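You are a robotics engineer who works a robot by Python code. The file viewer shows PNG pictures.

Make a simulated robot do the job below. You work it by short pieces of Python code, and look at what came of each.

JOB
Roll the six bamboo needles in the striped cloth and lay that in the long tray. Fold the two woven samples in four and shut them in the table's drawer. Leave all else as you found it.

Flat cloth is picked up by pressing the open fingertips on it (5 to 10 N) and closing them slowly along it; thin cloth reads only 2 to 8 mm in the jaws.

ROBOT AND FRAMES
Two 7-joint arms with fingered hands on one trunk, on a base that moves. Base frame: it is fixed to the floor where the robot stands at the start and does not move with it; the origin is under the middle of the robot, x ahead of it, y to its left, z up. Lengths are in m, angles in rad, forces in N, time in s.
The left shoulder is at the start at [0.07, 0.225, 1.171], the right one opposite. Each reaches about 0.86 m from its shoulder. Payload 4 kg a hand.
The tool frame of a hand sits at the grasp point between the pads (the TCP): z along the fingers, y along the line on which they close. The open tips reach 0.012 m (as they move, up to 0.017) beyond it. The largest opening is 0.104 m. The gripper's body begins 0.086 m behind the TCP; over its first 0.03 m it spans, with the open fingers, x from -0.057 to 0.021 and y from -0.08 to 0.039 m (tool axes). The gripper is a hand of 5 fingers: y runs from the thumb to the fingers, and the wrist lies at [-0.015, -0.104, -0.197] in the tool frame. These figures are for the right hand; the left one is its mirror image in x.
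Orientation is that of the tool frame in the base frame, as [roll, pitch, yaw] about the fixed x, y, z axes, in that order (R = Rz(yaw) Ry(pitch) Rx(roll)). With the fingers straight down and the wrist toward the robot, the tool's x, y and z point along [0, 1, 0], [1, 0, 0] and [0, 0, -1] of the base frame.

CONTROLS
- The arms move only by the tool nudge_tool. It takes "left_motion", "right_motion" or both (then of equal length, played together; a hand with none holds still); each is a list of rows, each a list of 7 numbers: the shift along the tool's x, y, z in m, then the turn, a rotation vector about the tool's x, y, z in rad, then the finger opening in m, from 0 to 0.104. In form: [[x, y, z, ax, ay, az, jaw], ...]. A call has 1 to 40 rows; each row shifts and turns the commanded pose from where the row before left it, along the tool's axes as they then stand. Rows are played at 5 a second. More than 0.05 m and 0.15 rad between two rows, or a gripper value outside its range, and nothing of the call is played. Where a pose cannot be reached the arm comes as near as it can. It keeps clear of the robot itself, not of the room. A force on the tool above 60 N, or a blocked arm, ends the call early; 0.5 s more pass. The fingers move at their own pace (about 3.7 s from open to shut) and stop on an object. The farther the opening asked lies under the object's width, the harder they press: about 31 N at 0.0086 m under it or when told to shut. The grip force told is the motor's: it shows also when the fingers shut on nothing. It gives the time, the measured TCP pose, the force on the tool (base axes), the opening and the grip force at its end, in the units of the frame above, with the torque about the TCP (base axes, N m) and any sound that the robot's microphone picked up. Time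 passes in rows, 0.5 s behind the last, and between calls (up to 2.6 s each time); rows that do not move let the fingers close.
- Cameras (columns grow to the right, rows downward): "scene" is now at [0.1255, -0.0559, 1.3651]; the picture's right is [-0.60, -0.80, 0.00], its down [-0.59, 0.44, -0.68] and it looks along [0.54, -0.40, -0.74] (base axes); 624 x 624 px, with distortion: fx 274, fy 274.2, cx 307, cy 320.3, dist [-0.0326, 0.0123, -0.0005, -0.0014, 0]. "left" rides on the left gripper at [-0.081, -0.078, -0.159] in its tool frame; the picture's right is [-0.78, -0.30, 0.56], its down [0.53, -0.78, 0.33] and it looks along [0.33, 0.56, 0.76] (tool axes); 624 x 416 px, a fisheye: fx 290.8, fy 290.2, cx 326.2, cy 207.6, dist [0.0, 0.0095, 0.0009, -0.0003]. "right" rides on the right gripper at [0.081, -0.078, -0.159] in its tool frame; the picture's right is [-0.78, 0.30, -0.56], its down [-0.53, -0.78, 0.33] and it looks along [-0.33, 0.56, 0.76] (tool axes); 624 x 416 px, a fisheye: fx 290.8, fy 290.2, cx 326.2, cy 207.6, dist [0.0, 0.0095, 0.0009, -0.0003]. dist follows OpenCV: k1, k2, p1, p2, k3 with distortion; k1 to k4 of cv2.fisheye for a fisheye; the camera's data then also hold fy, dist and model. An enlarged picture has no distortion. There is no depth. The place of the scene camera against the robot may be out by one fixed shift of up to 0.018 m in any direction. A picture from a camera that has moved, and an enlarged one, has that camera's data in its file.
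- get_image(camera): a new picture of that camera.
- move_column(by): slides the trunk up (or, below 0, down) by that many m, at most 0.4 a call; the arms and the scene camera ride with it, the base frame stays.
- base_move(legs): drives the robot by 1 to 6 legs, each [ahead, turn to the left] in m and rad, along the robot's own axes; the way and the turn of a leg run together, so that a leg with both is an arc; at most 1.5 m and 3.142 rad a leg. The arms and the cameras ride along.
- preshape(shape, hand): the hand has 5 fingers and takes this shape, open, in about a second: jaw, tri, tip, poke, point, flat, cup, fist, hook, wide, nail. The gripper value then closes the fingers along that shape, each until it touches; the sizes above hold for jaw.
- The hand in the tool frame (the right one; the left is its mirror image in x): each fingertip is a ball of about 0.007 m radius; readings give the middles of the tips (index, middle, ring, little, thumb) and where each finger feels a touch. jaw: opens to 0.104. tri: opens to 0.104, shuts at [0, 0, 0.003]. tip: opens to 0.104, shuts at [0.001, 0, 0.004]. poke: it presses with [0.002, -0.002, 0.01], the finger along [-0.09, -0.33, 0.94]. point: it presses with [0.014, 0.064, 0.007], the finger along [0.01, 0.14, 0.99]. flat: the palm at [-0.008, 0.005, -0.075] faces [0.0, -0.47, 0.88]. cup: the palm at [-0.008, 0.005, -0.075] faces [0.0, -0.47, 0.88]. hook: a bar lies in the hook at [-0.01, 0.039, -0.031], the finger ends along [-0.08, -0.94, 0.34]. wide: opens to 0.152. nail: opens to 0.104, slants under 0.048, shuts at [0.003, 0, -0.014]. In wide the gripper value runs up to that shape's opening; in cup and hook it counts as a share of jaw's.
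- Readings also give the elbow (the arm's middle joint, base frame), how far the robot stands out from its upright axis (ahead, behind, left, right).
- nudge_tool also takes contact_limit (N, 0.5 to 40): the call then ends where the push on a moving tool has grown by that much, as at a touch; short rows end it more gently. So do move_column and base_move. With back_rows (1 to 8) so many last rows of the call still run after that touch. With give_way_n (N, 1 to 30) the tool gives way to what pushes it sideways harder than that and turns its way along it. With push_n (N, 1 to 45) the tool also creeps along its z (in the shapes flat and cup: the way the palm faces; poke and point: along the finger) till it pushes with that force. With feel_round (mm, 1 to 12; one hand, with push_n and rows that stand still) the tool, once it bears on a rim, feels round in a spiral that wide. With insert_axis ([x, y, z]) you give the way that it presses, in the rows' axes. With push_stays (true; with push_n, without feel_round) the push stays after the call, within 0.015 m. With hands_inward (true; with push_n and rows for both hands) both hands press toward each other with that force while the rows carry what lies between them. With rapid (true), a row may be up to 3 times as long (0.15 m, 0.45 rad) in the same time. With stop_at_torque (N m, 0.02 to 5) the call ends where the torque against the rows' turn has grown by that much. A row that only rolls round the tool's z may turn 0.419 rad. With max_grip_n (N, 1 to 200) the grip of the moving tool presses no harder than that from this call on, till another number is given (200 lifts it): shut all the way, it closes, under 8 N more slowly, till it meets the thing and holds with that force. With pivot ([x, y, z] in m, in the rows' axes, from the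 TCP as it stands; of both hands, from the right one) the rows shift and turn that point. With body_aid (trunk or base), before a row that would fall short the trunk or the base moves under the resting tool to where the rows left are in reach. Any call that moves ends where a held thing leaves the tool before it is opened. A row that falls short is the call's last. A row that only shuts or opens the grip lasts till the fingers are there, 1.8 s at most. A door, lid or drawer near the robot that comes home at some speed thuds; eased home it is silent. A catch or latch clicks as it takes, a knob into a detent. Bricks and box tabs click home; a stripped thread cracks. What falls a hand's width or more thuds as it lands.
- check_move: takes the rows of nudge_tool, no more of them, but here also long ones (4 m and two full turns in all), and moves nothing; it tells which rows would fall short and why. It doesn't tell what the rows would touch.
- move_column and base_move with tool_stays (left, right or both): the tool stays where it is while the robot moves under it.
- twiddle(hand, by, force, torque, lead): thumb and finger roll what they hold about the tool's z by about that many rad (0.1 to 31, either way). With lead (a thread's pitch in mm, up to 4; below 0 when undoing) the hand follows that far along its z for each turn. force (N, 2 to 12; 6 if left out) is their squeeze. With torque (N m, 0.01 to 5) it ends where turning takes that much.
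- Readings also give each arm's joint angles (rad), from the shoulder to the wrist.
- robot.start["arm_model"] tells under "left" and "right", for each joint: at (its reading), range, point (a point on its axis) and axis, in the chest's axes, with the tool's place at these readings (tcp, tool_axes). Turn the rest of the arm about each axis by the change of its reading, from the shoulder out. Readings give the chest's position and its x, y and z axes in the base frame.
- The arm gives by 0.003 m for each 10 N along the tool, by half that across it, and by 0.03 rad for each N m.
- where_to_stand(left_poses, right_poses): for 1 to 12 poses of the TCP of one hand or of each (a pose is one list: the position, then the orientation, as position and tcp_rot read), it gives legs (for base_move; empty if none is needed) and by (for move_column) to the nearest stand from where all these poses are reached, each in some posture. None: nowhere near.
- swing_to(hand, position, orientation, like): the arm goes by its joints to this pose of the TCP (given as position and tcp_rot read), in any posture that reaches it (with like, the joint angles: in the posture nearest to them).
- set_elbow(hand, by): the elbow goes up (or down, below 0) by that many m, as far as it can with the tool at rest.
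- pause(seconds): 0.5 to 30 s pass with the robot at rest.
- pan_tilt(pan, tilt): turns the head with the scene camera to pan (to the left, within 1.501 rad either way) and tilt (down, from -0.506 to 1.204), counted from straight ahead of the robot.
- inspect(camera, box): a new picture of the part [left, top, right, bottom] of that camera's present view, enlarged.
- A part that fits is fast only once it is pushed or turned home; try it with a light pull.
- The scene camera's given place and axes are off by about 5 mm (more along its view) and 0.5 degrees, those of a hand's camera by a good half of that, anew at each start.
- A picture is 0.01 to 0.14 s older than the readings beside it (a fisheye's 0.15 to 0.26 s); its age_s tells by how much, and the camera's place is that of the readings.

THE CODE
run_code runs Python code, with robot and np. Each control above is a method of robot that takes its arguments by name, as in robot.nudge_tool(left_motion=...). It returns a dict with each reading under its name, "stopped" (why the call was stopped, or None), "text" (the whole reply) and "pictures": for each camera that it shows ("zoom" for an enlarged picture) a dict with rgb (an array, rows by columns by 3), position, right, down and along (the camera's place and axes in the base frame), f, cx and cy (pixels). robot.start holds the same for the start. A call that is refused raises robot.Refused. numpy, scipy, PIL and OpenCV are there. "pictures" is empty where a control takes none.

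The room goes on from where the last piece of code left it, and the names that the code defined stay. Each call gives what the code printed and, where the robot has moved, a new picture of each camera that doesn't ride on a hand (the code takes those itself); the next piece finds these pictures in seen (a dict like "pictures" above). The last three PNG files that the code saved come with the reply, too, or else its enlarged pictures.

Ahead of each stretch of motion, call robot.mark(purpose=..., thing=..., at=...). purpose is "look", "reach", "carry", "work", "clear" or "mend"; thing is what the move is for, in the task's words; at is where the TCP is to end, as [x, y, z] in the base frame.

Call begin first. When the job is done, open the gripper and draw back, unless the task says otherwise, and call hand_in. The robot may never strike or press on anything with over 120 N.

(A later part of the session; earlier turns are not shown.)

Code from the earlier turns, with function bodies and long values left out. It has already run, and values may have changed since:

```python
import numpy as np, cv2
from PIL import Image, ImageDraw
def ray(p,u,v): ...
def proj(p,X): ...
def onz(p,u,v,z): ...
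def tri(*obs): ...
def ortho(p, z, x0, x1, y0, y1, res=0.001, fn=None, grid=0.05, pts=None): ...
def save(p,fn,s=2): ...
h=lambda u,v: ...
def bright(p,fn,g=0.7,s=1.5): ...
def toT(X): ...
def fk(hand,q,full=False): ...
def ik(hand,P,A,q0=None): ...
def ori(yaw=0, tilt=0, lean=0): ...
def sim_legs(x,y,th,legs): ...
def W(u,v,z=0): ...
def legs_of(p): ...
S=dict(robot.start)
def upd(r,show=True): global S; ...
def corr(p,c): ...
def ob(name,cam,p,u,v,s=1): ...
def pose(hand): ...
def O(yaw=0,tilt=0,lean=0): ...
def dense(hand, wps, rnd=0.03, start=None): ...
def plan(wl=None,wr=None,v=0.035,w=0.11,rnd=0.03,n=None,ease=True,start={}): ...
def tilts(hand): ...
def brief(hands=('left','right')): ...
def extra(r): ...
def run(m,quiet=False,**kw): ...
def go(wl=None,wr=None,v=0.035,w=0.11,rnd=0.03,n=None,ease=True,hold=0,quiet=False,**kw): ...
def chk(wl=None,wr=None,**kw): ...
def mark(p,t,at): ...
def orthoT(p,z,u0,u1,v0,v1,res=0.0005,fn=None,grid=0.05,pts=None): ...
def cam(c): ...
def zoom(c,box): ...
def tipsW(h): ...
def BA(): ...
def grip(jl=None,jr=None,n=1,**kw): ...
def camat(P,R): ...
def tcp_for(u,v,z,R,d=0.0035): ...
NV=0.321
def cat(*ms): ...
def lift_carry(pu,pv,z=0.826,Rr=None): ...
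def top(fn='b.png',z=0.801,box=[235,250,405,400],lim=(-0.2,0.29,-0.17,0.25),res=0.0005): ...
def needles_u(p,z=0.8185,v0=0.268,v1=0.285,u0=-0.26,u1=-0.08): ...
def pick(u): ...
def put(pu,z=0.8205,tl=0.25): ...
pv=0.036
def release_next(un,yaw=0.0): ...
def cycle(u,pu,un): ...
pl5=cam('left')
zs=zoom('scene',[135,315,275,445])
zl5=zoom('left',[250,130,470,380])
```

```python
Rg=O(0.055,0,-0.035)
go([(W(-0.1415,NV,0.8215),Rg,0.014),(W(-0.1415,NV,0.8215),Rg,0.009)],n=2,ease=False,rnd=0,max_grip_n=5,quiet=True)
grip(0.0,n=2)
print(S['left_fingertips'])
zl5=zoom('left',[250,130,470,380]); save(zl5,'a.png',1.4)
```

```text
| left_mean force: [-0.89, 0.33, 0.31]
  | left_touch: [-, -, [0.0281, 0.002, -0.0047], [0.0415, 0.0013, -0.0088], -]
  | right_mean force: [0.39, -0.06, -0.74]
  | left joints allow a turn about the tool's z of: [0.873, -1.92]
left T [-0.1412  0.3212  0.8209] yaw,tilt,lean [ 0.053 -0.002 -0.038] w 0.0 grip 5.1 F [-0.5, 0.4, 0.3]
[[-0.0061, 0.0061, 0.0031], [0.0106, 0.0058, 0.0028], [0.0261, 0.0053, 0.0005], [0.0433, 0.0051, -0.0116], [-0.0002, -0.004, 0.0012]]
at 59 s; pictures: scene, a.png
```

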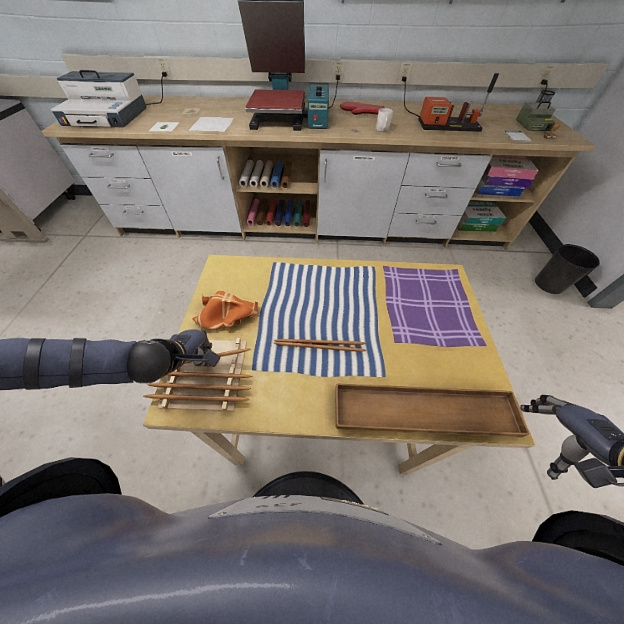

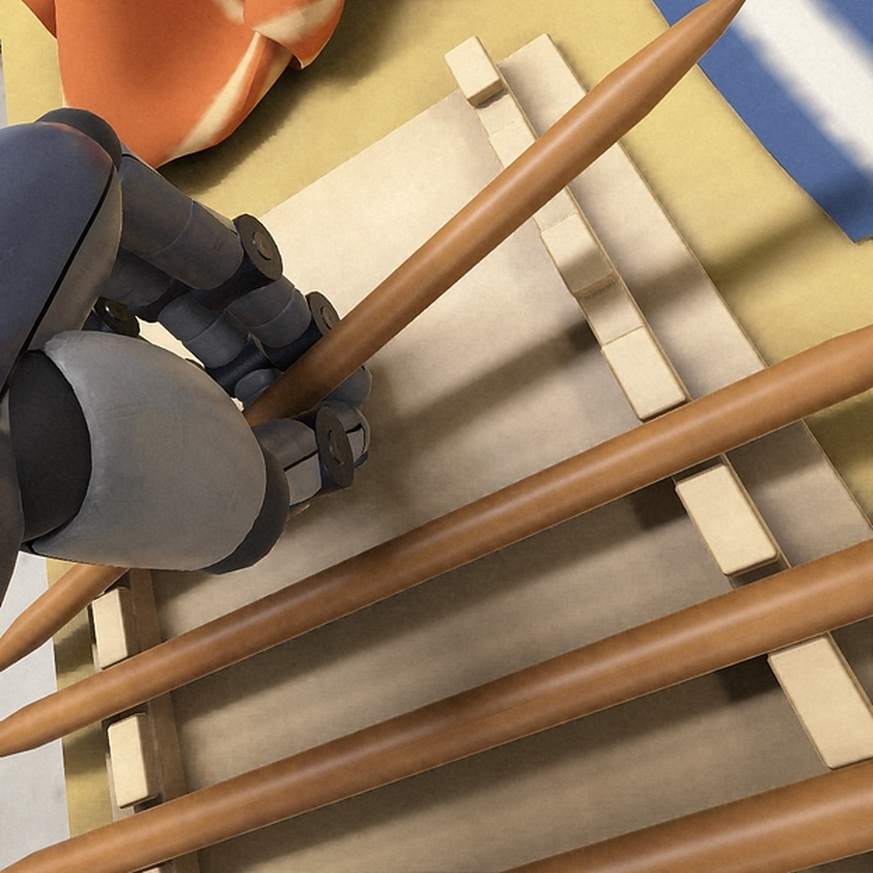

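```python
go([(W(-0.143,NV,0.8215),O(0.02),0.010),(W(-0.143,NV,0.8235),O(0.02),0.02)],n=3,ease=False,hold=1,rnd=0)
pl5=cam('left'); zs=zoom('scene',[135,315,275,445]); save(zs,'b.png',2)
zl5=zoom('left',[250,130,470,380]); save(zl5,'a.png',1.4)
```

```text
| left joints allow a turn about the tool's z of: [0.873, -1.92]
left T [-0.144   0.321   0.8231] yaw,tilt,lean [0.025 0.    0.002] w 0.0189 grip 0.0 F [0.3, -0.1, 0.3]
at 60 s; pictures: scene, b.png, a.png
```

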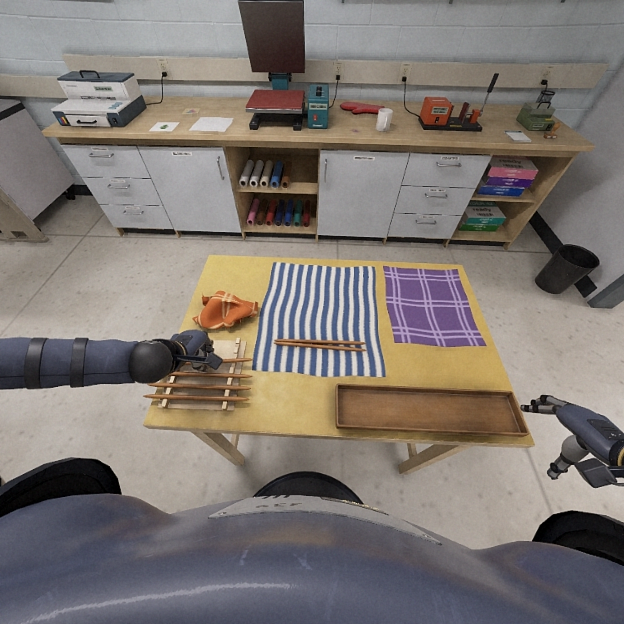

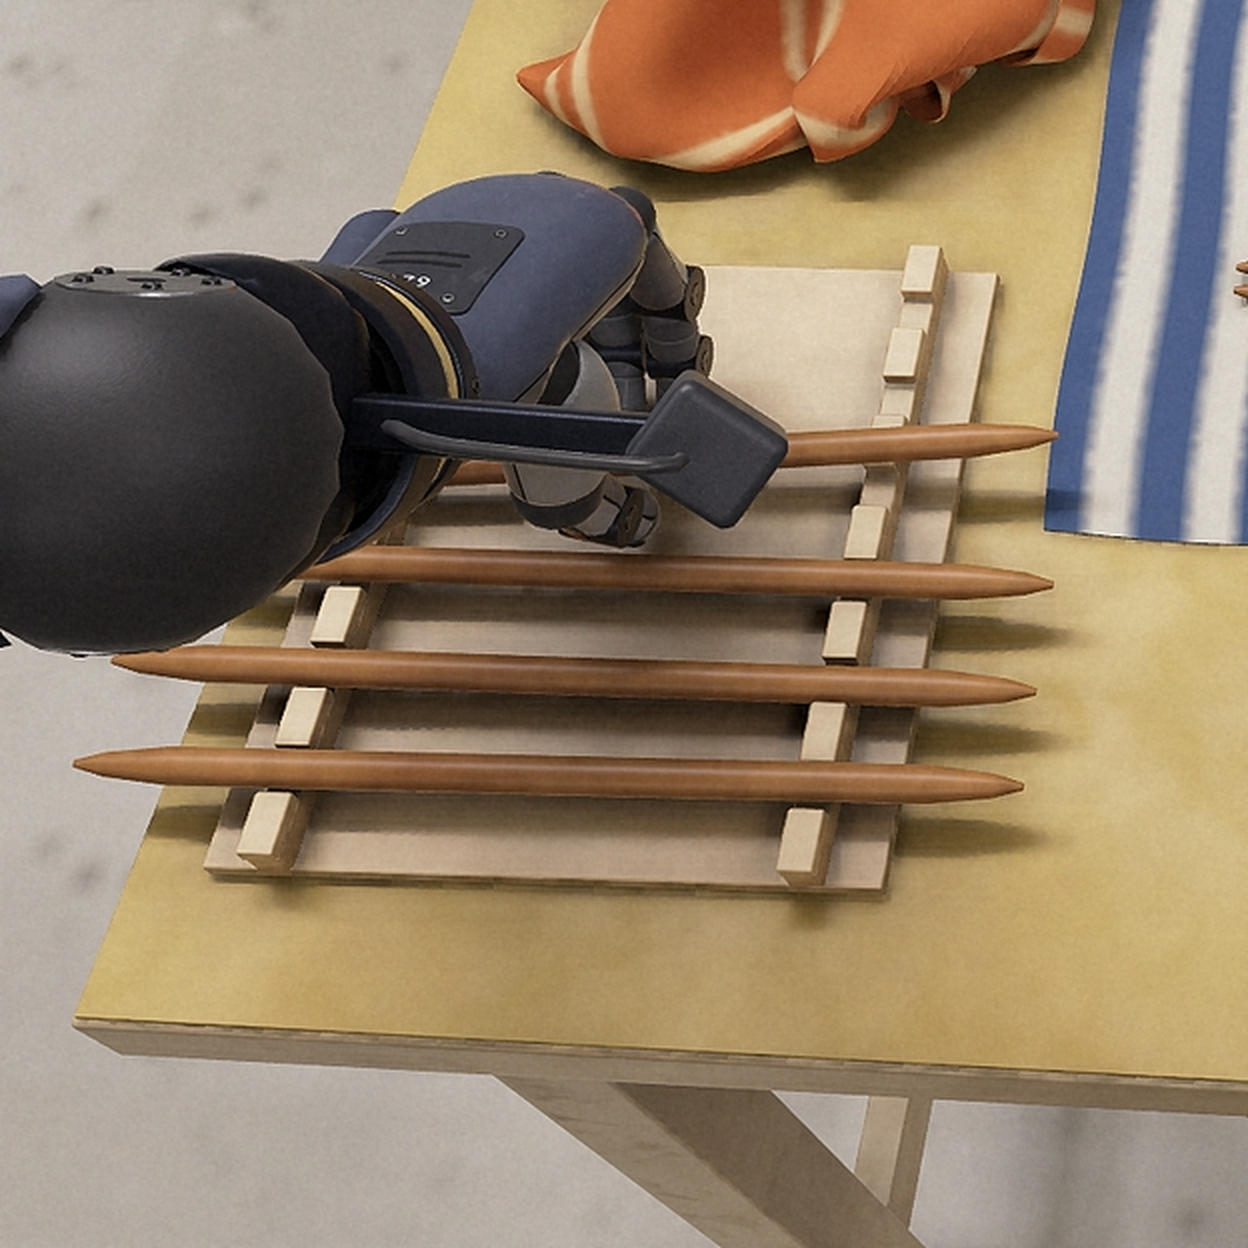

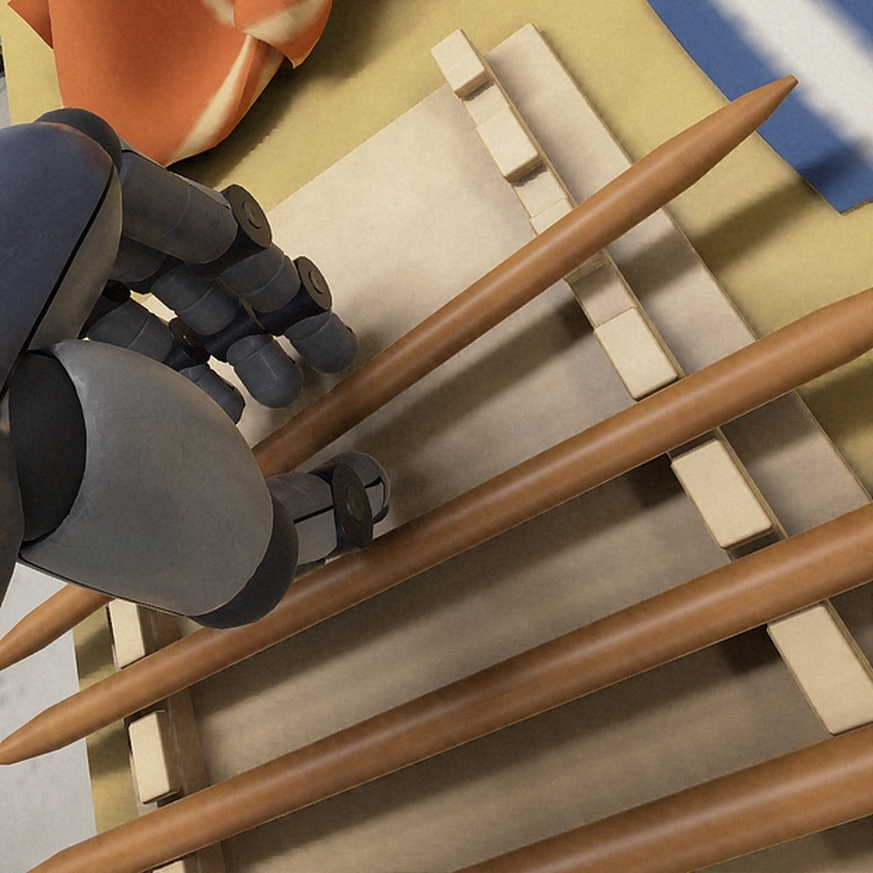

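```python
print('tip',toT(tri((zl5,796/1.4,79/1.4),(zs,1058/2,436/2))[0]))
for z in (0.8185,0.8215,0.8245): print(z,toT(onz(zl5,330/1.4,418/1.4,z)),toT(onz(zl5,575/1.4,238/1.4,z)),toT(onz(zl5,60/1.4,612/1.4,z)))
Rg=O(0.06,0,-0.035)
go([(W(-0.1428,NV,0.8228),Rg,0.014),(W(-0.1428,NV,0.8228),Rg,0.010)],n=2,ease=False,rnd=0,max_grip_n=7,quiet=True)
grip(0.0,n=2)
print(S['left_fingertips'])
zl5=zoom('left',[250,130,470,380]); save(zl5,'a.png',1.4)
```

```text
tip [-0.128   0.2047  0.8226]
0.8185 [-0.1399  0.323   0.8185] [-0.1315  0.2545  0.8185] [-0.1506  0.4183  0.8185]
0.8215 [-0.1413  0.3214  0.8215] [-0.133   0.2542  0.8215] [-0.1518  0.415   0.8215]
0.8245 [-0.1426  0.3199  0.8245] [-0.1345  0.2539  0.8245] [-0.1529  0.4117  0.8245]
  | left_mean force: [-0.04, 0.06, -0.07]
  | left_touch: [[-0.0066, 0.0047, 0.0029], [0.01, 0.0026, 0.0034], [0.027, -0.0003, 0.001], -, [0.0001, -0.0056, 0.0039]]
  | right_mean force: [0.39, -0.02, -0.72]
  | left joints allow a turn about the tool's z of: [0.873, -1.92]
left T [-0.1416  0.3207  0.8229] yaw,tilt,lean [ 0.054  0.    -0.035] w 0.0049 grip 7.1 F [0.1, 0.2, -0.2]
[[-0.0059, 0.0093, 0.0037], [0.0105, 0.0075, 0.0044], [0.0285, 0.0052, 0.0002], [0.0418, 0.0064, -0.0114], [0.0004, -0.0112, 0.0028]]
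at 62 s; pictures: scene, a.png
```

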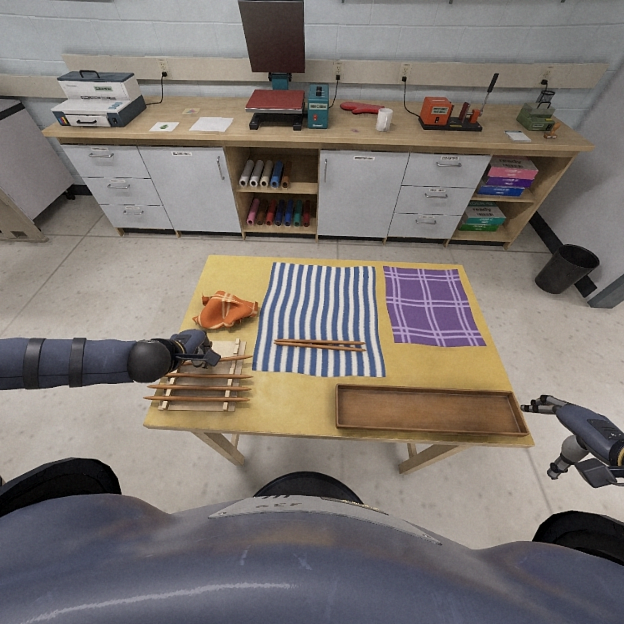

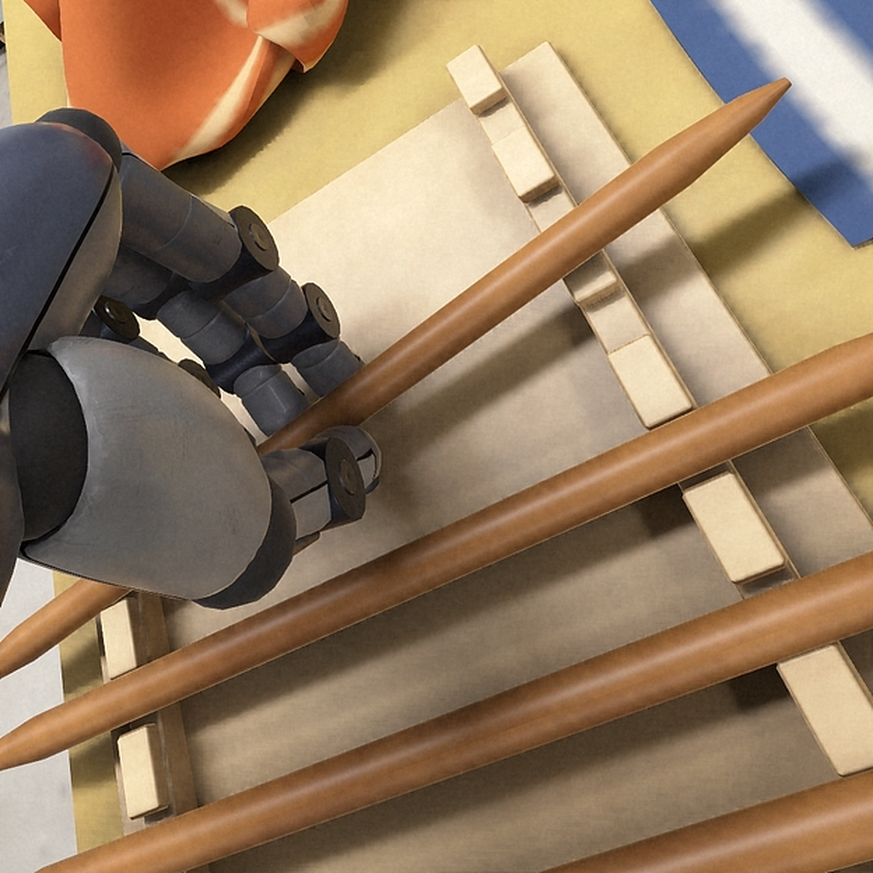

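```python
mark('carry','bamboo needle',W(-0.0455,pv,0.8205))
r=lift_carry(-0.0455,pv-0.002,0.8205,O(-0.02,0.25))
if not r['stopped']:
    release_next(-0.176,-0.03)
zs=top(z=0.806)
zl5=zoom('left',[250,130,470,380]); print(needles_u(zl5)); save(zl5,'a.png',1.2)
```

```text
| left_touch: [[-0.0057, 0.0047, 0.0036], [0.0099, 0.0028, 0.0032], [0.0273, 0.0004, 0.0011], -, [-0.0002, -0.0052, 0.0039]]
  | left joints allow a turn about the tool's z of: [2.094, -1.571]
left T [-0.046   0.0333  0.821 ] yaw,tilt,lean [-0.016  0.25  -0.003] w 0.0049 grip 6.9 F [0.0, -1.0, 0.0]
  | left joints allow a turn about the tool's z of: [0.698, -1.745]
left T [-0.1759  0.3208  0.8316] yaw,tilt,lean [ 0.009  0.004 -0.007] w 0.0154 grip 0.0 F [0.3, -0.4, 0.1]
[(np.float64(-0.1775), 0.0068), (np.float64(-0.209), 0.0066)]
at 70 s; pictures: scene, b.png, a.png
```

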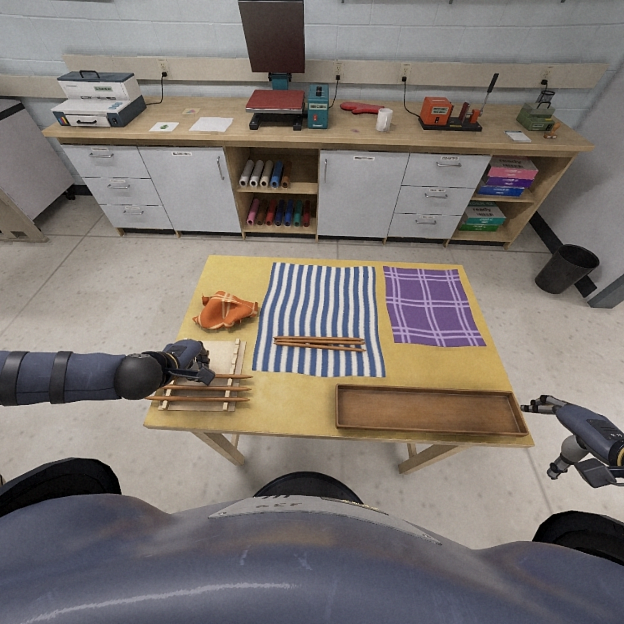

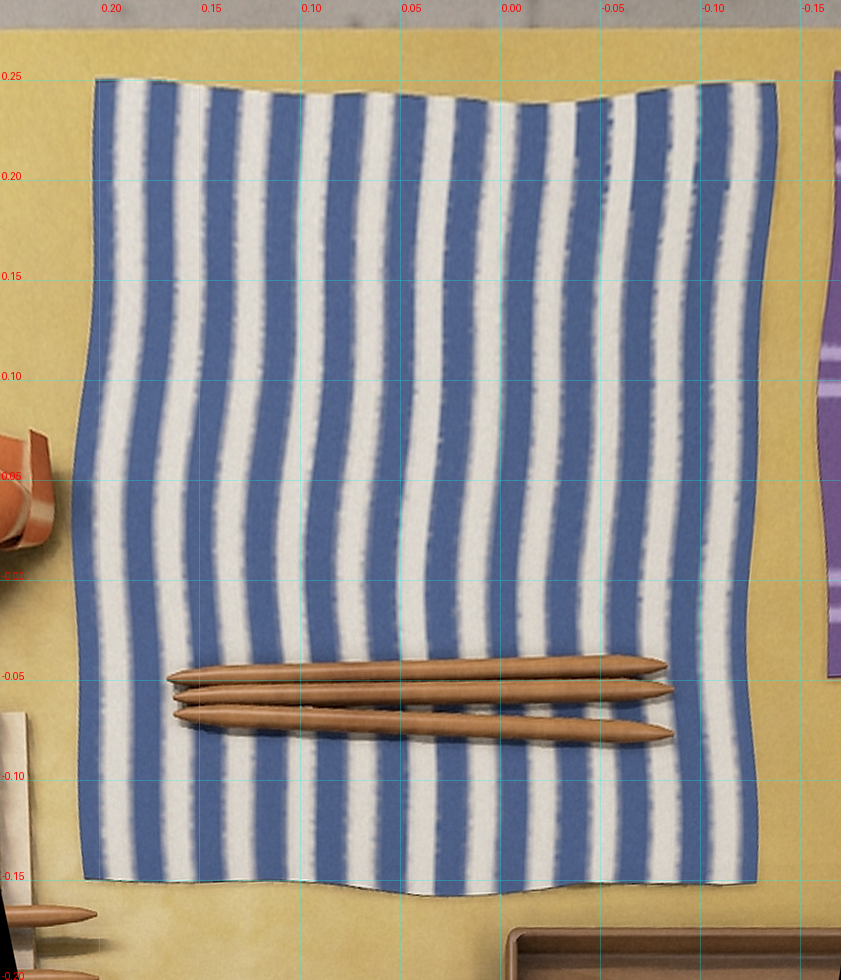

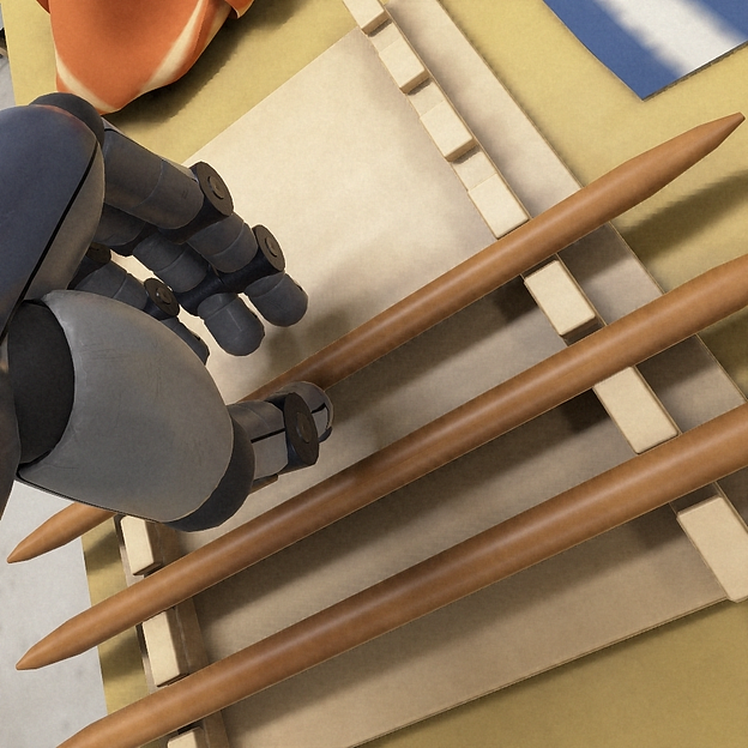

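```python
def pick(u,z=0.819):
    go([(W(u+0.0008,NV,z),O(0.02),0.016)],v=0.005,ease=False,contact_limit=6,quiet=True)
    return run({'left_motion':[[0,-0.0005,0,0,0,0,0.012],[0,-0.0003,0,0,0,0,0.008],[0,0,0,0,0,0,0.0],[0,0,0,0,0,0,0.0]]},max_grip_n=7)
def cycle(u,pu,un):
    r=pick(u); t=r.get('left_touch')
    if not t or t[4] is None or t[0] is None or t[4][2]>0.0045: print('check grip'); return False
    mark('carry','bamboo needle',W(pu,pv,0.8205))
    r=lift_carry(pu,pv,0.8205,O(-0.03,0.25))
    if r['stopped']: return False
    release_next(un,-0.04); return True
ok=cycle(-0.178,-0.033,-0.209)
zs=top(z=0.806)
zl5=zoom('left',[250,130,470,380]); print(needles_u(zl5)); save(zl5,'a.png',1.2)
```

```text
| left_mean force: [-0.95, 0.86, 0.81]
  | left_touch: [[-0.0069, 0.0063, 0.0027], [0.011, 0.005, 0.0021], [0.0279, 0.0048, 0.0008], -, [-0.0002, -0.0027, 0.0014]]
  | right_mean force: [0.67, 0.68, -1.23]
  | left joints allow a turn about the tool's z of: [0.873, -1.745]
left T [-0.1767  0.3214  0.819 ] yaw,tilt,lean [ 0.018 -0.004  0.003] w 0.0109 grip 6.3 F [-0.8, 0.7, 0.8]
  | left_touch: [[-0.0067, 0.005, 0.0025], [0.0109, 0.0044, 0.0031], -, -, [0.0006, -0.003, 0.0024]]
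  | left joints allow a turn about the tool's z of: [1.92, -1.396]
left T [-0.0322  0.0365  0.8204] yaw,tilt,lean [-0.026  0.25   0.002] w 0.0066 grip 6.9 F [-0.5, 0.0, 0.9]
  | left joints allow a turn about the tool's z of: [0.698, -1.571]
left T [-0.2088  0.3213  0.8309] yaw,tilt,lean [ 0.009  0.006 -0.003] w 0.0168 grip 0.0 F [-0.6, 0.0, -0.8]
[(np.float64(-0.2064), 0.0074), (np.float64(-0.2321), 0.0064)]
at 80 s; pictures: scene, b.png, a.png
```

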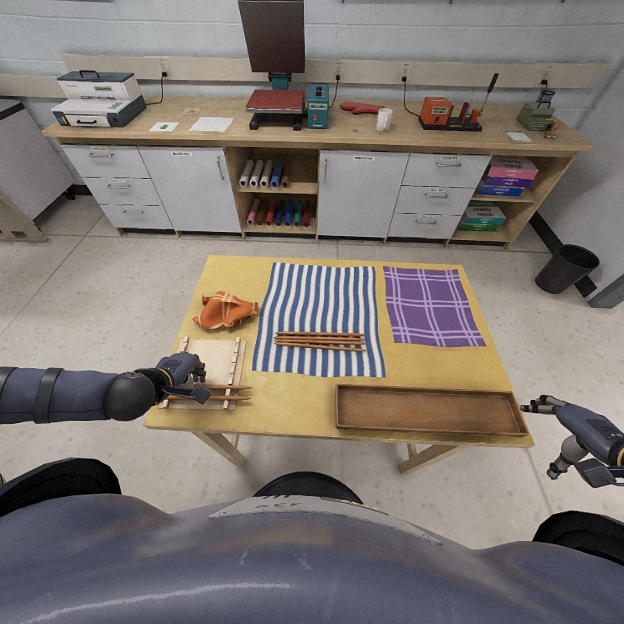

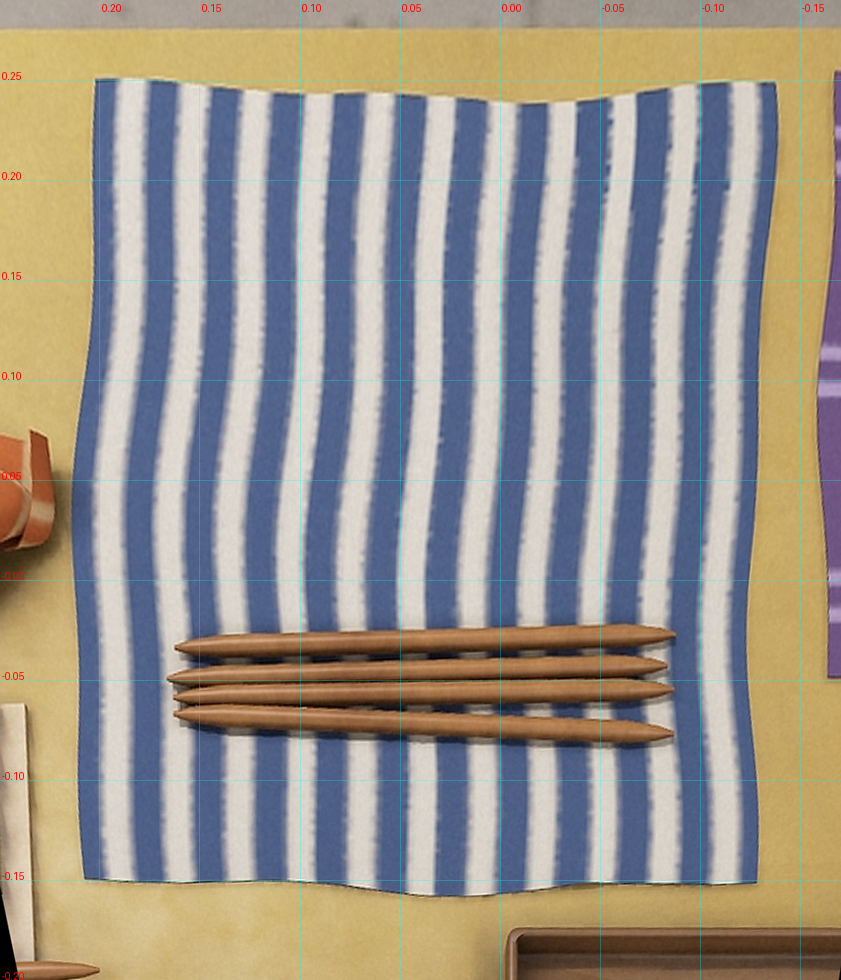

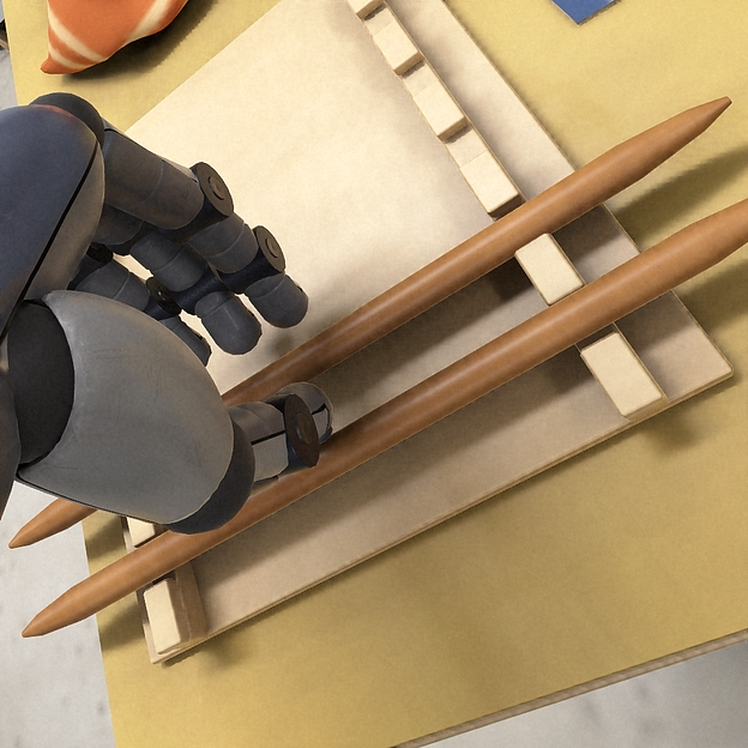

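```python
def pick(u,z=0.819,off=0.0008):
    go([(W(u+off,NV,z),O(0.035),0.015)],v=0.005,ease=False,contact_limit=6,quiet=True)
    return run({'left_motion':[[0,-off*0.6,0,0,0,0,0.012],[0,-off*0.4,0,0,0,0,0.008],[0,0,0,0,0,0,0.0],[0,0,0,0,0,0,0.0]]},max_grip_n=7)
def cycle(u,pu,un,off=0.0008):
    r=pick(u,off=off); t=r.get('left_touch')
    if not t or t[4] is None or t[0] is None or t[4][2]>0.0045: print('check grip'); return False
    mark('carry','bamboo needle',W(pu,pv,0.8205))
    r=lift_carry(pu,pv,0.8205,O(-0.04,0.25))
    if r['stopped']: return False
    release_next(un,-0.045); return True
ok=cycle(-0.2062,-0.020,-0.2325,off=0.002)
zs=top(z=0.806)
zl5=zoom('left',[250,130,470,380]); print(needles_u(zl5)); save(zl5,'a.png',1.2)
```

```text
| left_mean force: [0.12, -0.66, 0.82]
  | left_touch: [[-0.0063, 0.0046, 0.0027], [0.0101, 0.0038, 0.0023], [0.0273, 0.0027, 0.0013], -, [0.0001, -0.0047, 0.0024]]
  | right_mean force: [-0.82, -0.83, -0.68]
  | left joints allow a turn about the tool's z of: [0.873, -1.571]
left T [-0.2055  0.3202  0.8198] yaw,tilt,lean [ 0.03   0.    -0.005] w 0.007 grip 7.1 F [0.4, -0.7, 1.0]
  | left_touch: [[-0.0059, 0.005, 0.0019], [0.0099, 0.0034, 0.0021], [0.0268, 0.0024, -0.0001], -, [0.0011, -0.0038, 0.0022]]
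  | left joints allow a turn about the tool's z of: [1.92, -1.396]
left T [-0.0184  0.0375  0.8193] yaw,tilt,lean [-0.035  0.247  0.002] w 0.0077 grip 6.9 F [-0.3, 0.4, 0.1]
  | left joints allow a turn about the tool's z of: [0.698, -1.571]
left T [-0.2324  0.3211  0.8323] yaw,tilt,lean [ 0.013  0.    -0.002] w 0.0164 grip 0.1 F [0.1, 0.6, -0.5]
[(np.float64(-0.2316), 0.0066)]
at 91 s; pictures: scene, b.png, a.png
```

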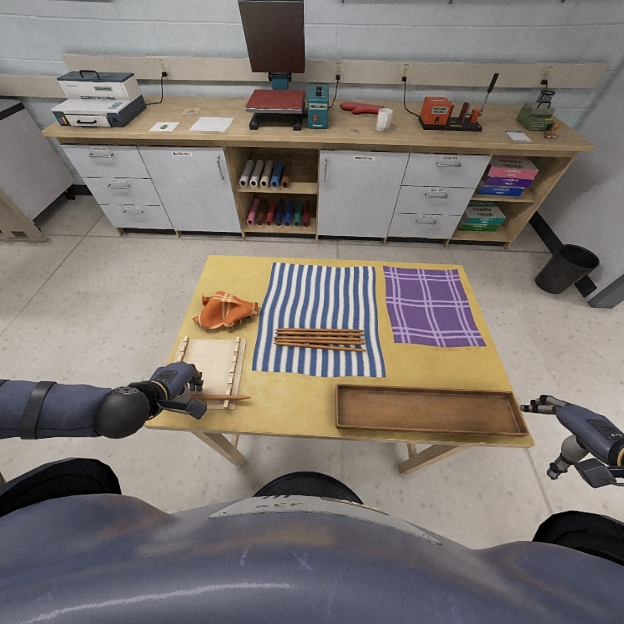

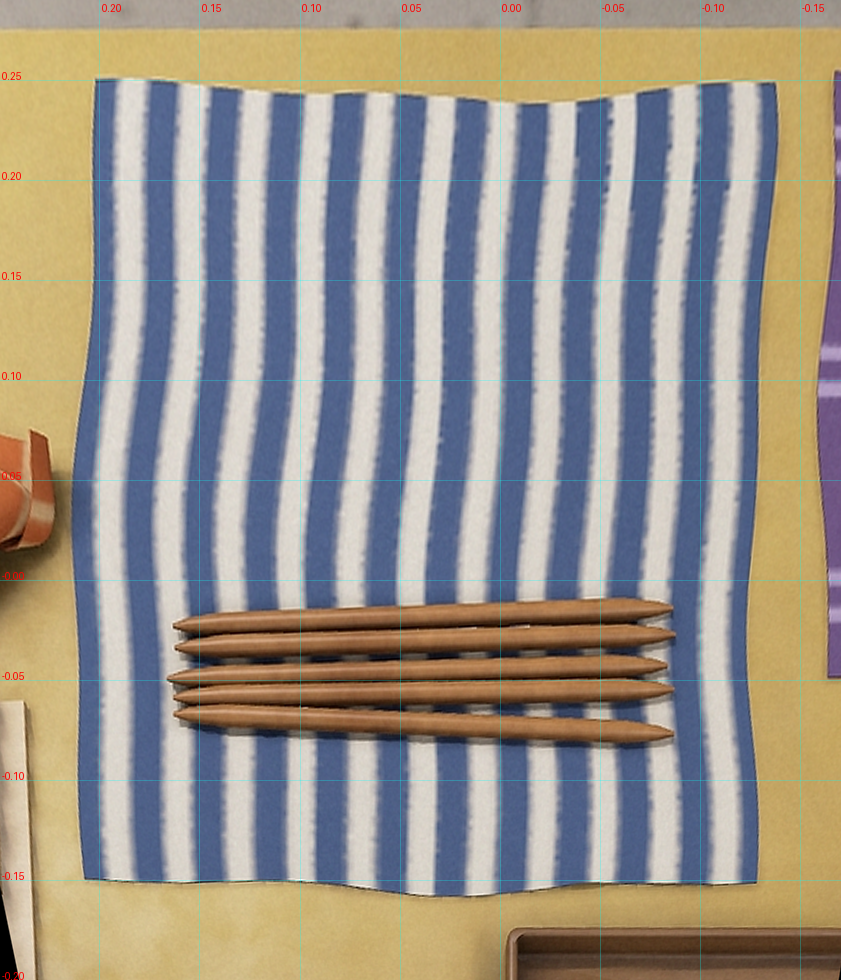

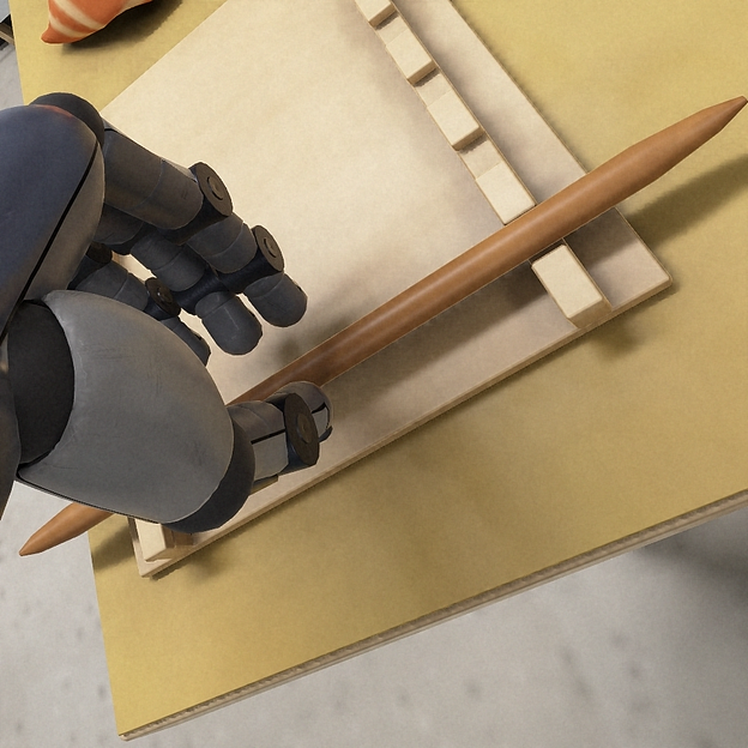

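```python
ok=cycle(-0.2327,-0.0085,None,off=0.0003)
zl5=zoom('left',[200,100,500,400]); save(zl5,'a.png',1.4)
```

```text
| left_mean force: [-0.79, -0.67, 0.69]
  | left_touch: [[-0.0062, 0.0058, 0.0037], [0.0105, 0.0045, 0.0026], [0.0286, 0.0054, 0.001], -, [0.0003, -0.003, 0.0012]]
  | right_mean force: [0.05, -0.06, -1.67]
  | left joints allow a turn about the tool's z of: [0.698, -1.571]
left T [-0.2321  0.3212  0.8194] yaw,tilt,lean [ 0.028  0.002 -0.002] w 0.0123 grip 7.4 F [-0.9, -0.6, 0.8]
  | left_touch: [[-0.0058, 0.0059, 0.0024], [0.0114, 0.0049, 0.0033], [0.0276, 0.0036, 0.0015], -, [-0.0004, -0.0029, 0.0004]]
  | left joints allow a turn about the tool's z of: [1.745, -1.222]
left T [-0.0071  0.0369  0.8198] yaw,tilt,lean [-0.039  0.252  0.005] w 0.0109 grip 6.5 F [-0.7, -0.1, 0.9]
at 99 s; pictures: scene, a.png
```

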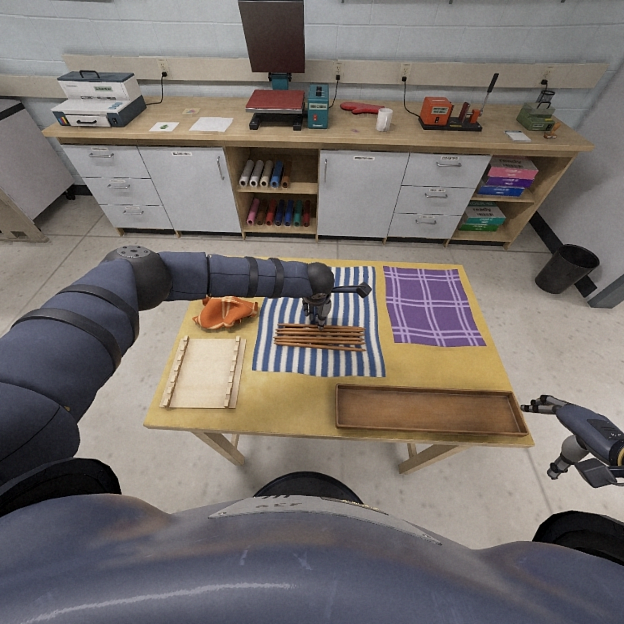

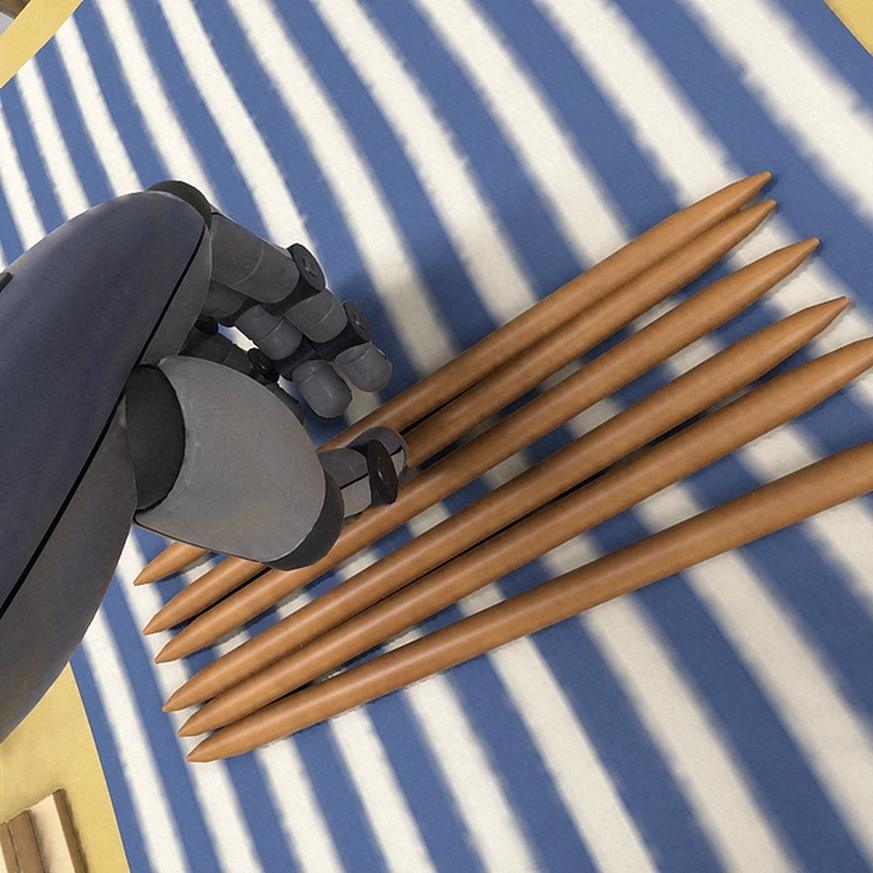

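```python
CV=0.042; HV=0.098; LN=0.07
uh=-0.149+0.007+0.023
P,R=pose('left'); t=toT(P)
wl=[(W(t[0]-0.005,t[1]+0.003,0.86),O(-0.03,0.2),0.02),(W(uh,CV+HV,0.86),O(0,0,-LN),0.032),(W(uh,CV+HV,0.828),O(0,0,-LN),0.032)]
P,R=pose('right'); t=toT(P); print(t)
wr=[(W(t[0]+0.03,t[1]+0.05,0.89),O(-0.03,0,0),0.09),(W(uh,CV-HV-0.01,0.875),O(0,0,LN),0.032),(W(uh,CV-HV,0.828),O(0,0,LN),0.032)]
chk(wl,wr)
```

```text
[-0.3064 -0.3868  0.8892]
every row is in reach
left fingertips at the last pose, as now bent (base frame): [[0.653, -0.211, 0.825], [0.656, -0.195, 0.824], [0.661, -0.178, 0.826], [0.665, -0.164, 0.837], [0.625, -0.2, 0.826]]
right fingertips at the last pose, as now bent (base frame): [[0.663, -0.4, 0.826], [0.66, -0.417, 0.823], [0.657, -0.434, 0.826], [0.653, -0.449, 0.844], [0.546, -0.385, 0.826]]
at 99 s; pictures: scene
```

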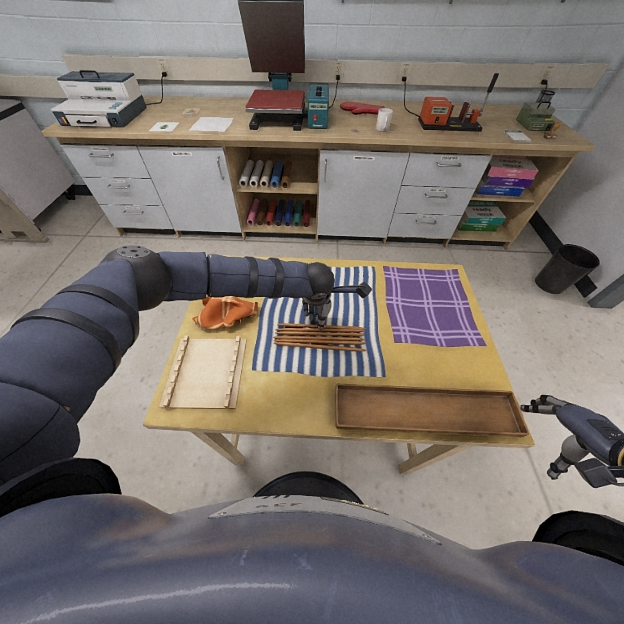

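```python
wr[0]=(wr[0][0],wr[0][1],0.06)
mark('reach','striped cloth',wl[-1][0])
m=plan(wl,wr,v=0.028); print(len(m['left_motion']))
for i,row in enumerate(m['right_motion']): row[6]=max(0.032,0.104-0.012*(i+1))
run(m)
def hands(s=1.5):
    a=cam('left'); b=cam('right')
    I=Image.fromarray(np.concatenate([a['rgb'],b['rgb']],0)); I.resize((int(I.width*s),int(I.height*s)),Image.LANCZOS).save('h.png'); return a,b
ha,hb=hands(1.8)
print(S['left_fingertips'],S['right_fingertips'])
orthoT(ha,0.801,-0.2,0.05,-0.16,0.25,res=0.0005,fn='a.png',grid=0.02,pts=[toT(x) for x in np.r_[tipsW('left'),tipsW('right')]])
orthoT(hb,0.801,-0.2,0.05,-0.16,0.25,res=0.0005,fn='b.png',grid=0.02,pts=[toT(x) for x in np.r_[tipsW('left'),tipsW('right')]])
```

```text
17
  | left joints allow a turn about the tool's z of: [1.396, -1.571]
  | right joints allow a turn about the tool's z of: [0.873, -4.189]
left T [-0.1198  0.14    0.8273] yaw,tilt,lean [-0.003 -0.    -0.07 ] w 0.0311 grip 0.0 F [0.1, -0.2, 0.2]
right T [-0.1194 -0.0553  0.8286] yaw,tilt,lean [-0.003  0.002  0.068] w 0.0315 grip 0.1 F [0.4, -0.4, -0.8]
[[-0.0074, 0.0227, 0.0041], [0.0111, 0.0236, 0.0033], [0.0269, 0.0231, 0.0008], [0.0417, 0.0246, -0.0122], [-0.0003, -0.0241, 0.0032]] [[0.006, 0.0225, 0.0036], [-0.0113, 0.0227, 0.0038], [-0.0267, 0.0239, 0.0], [-0.0426, 0.0248, -0.0125], [0.0001, -0.0238, 0.002]]
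at 103 s; pictures: scene, h.png, a.png, b.png
```

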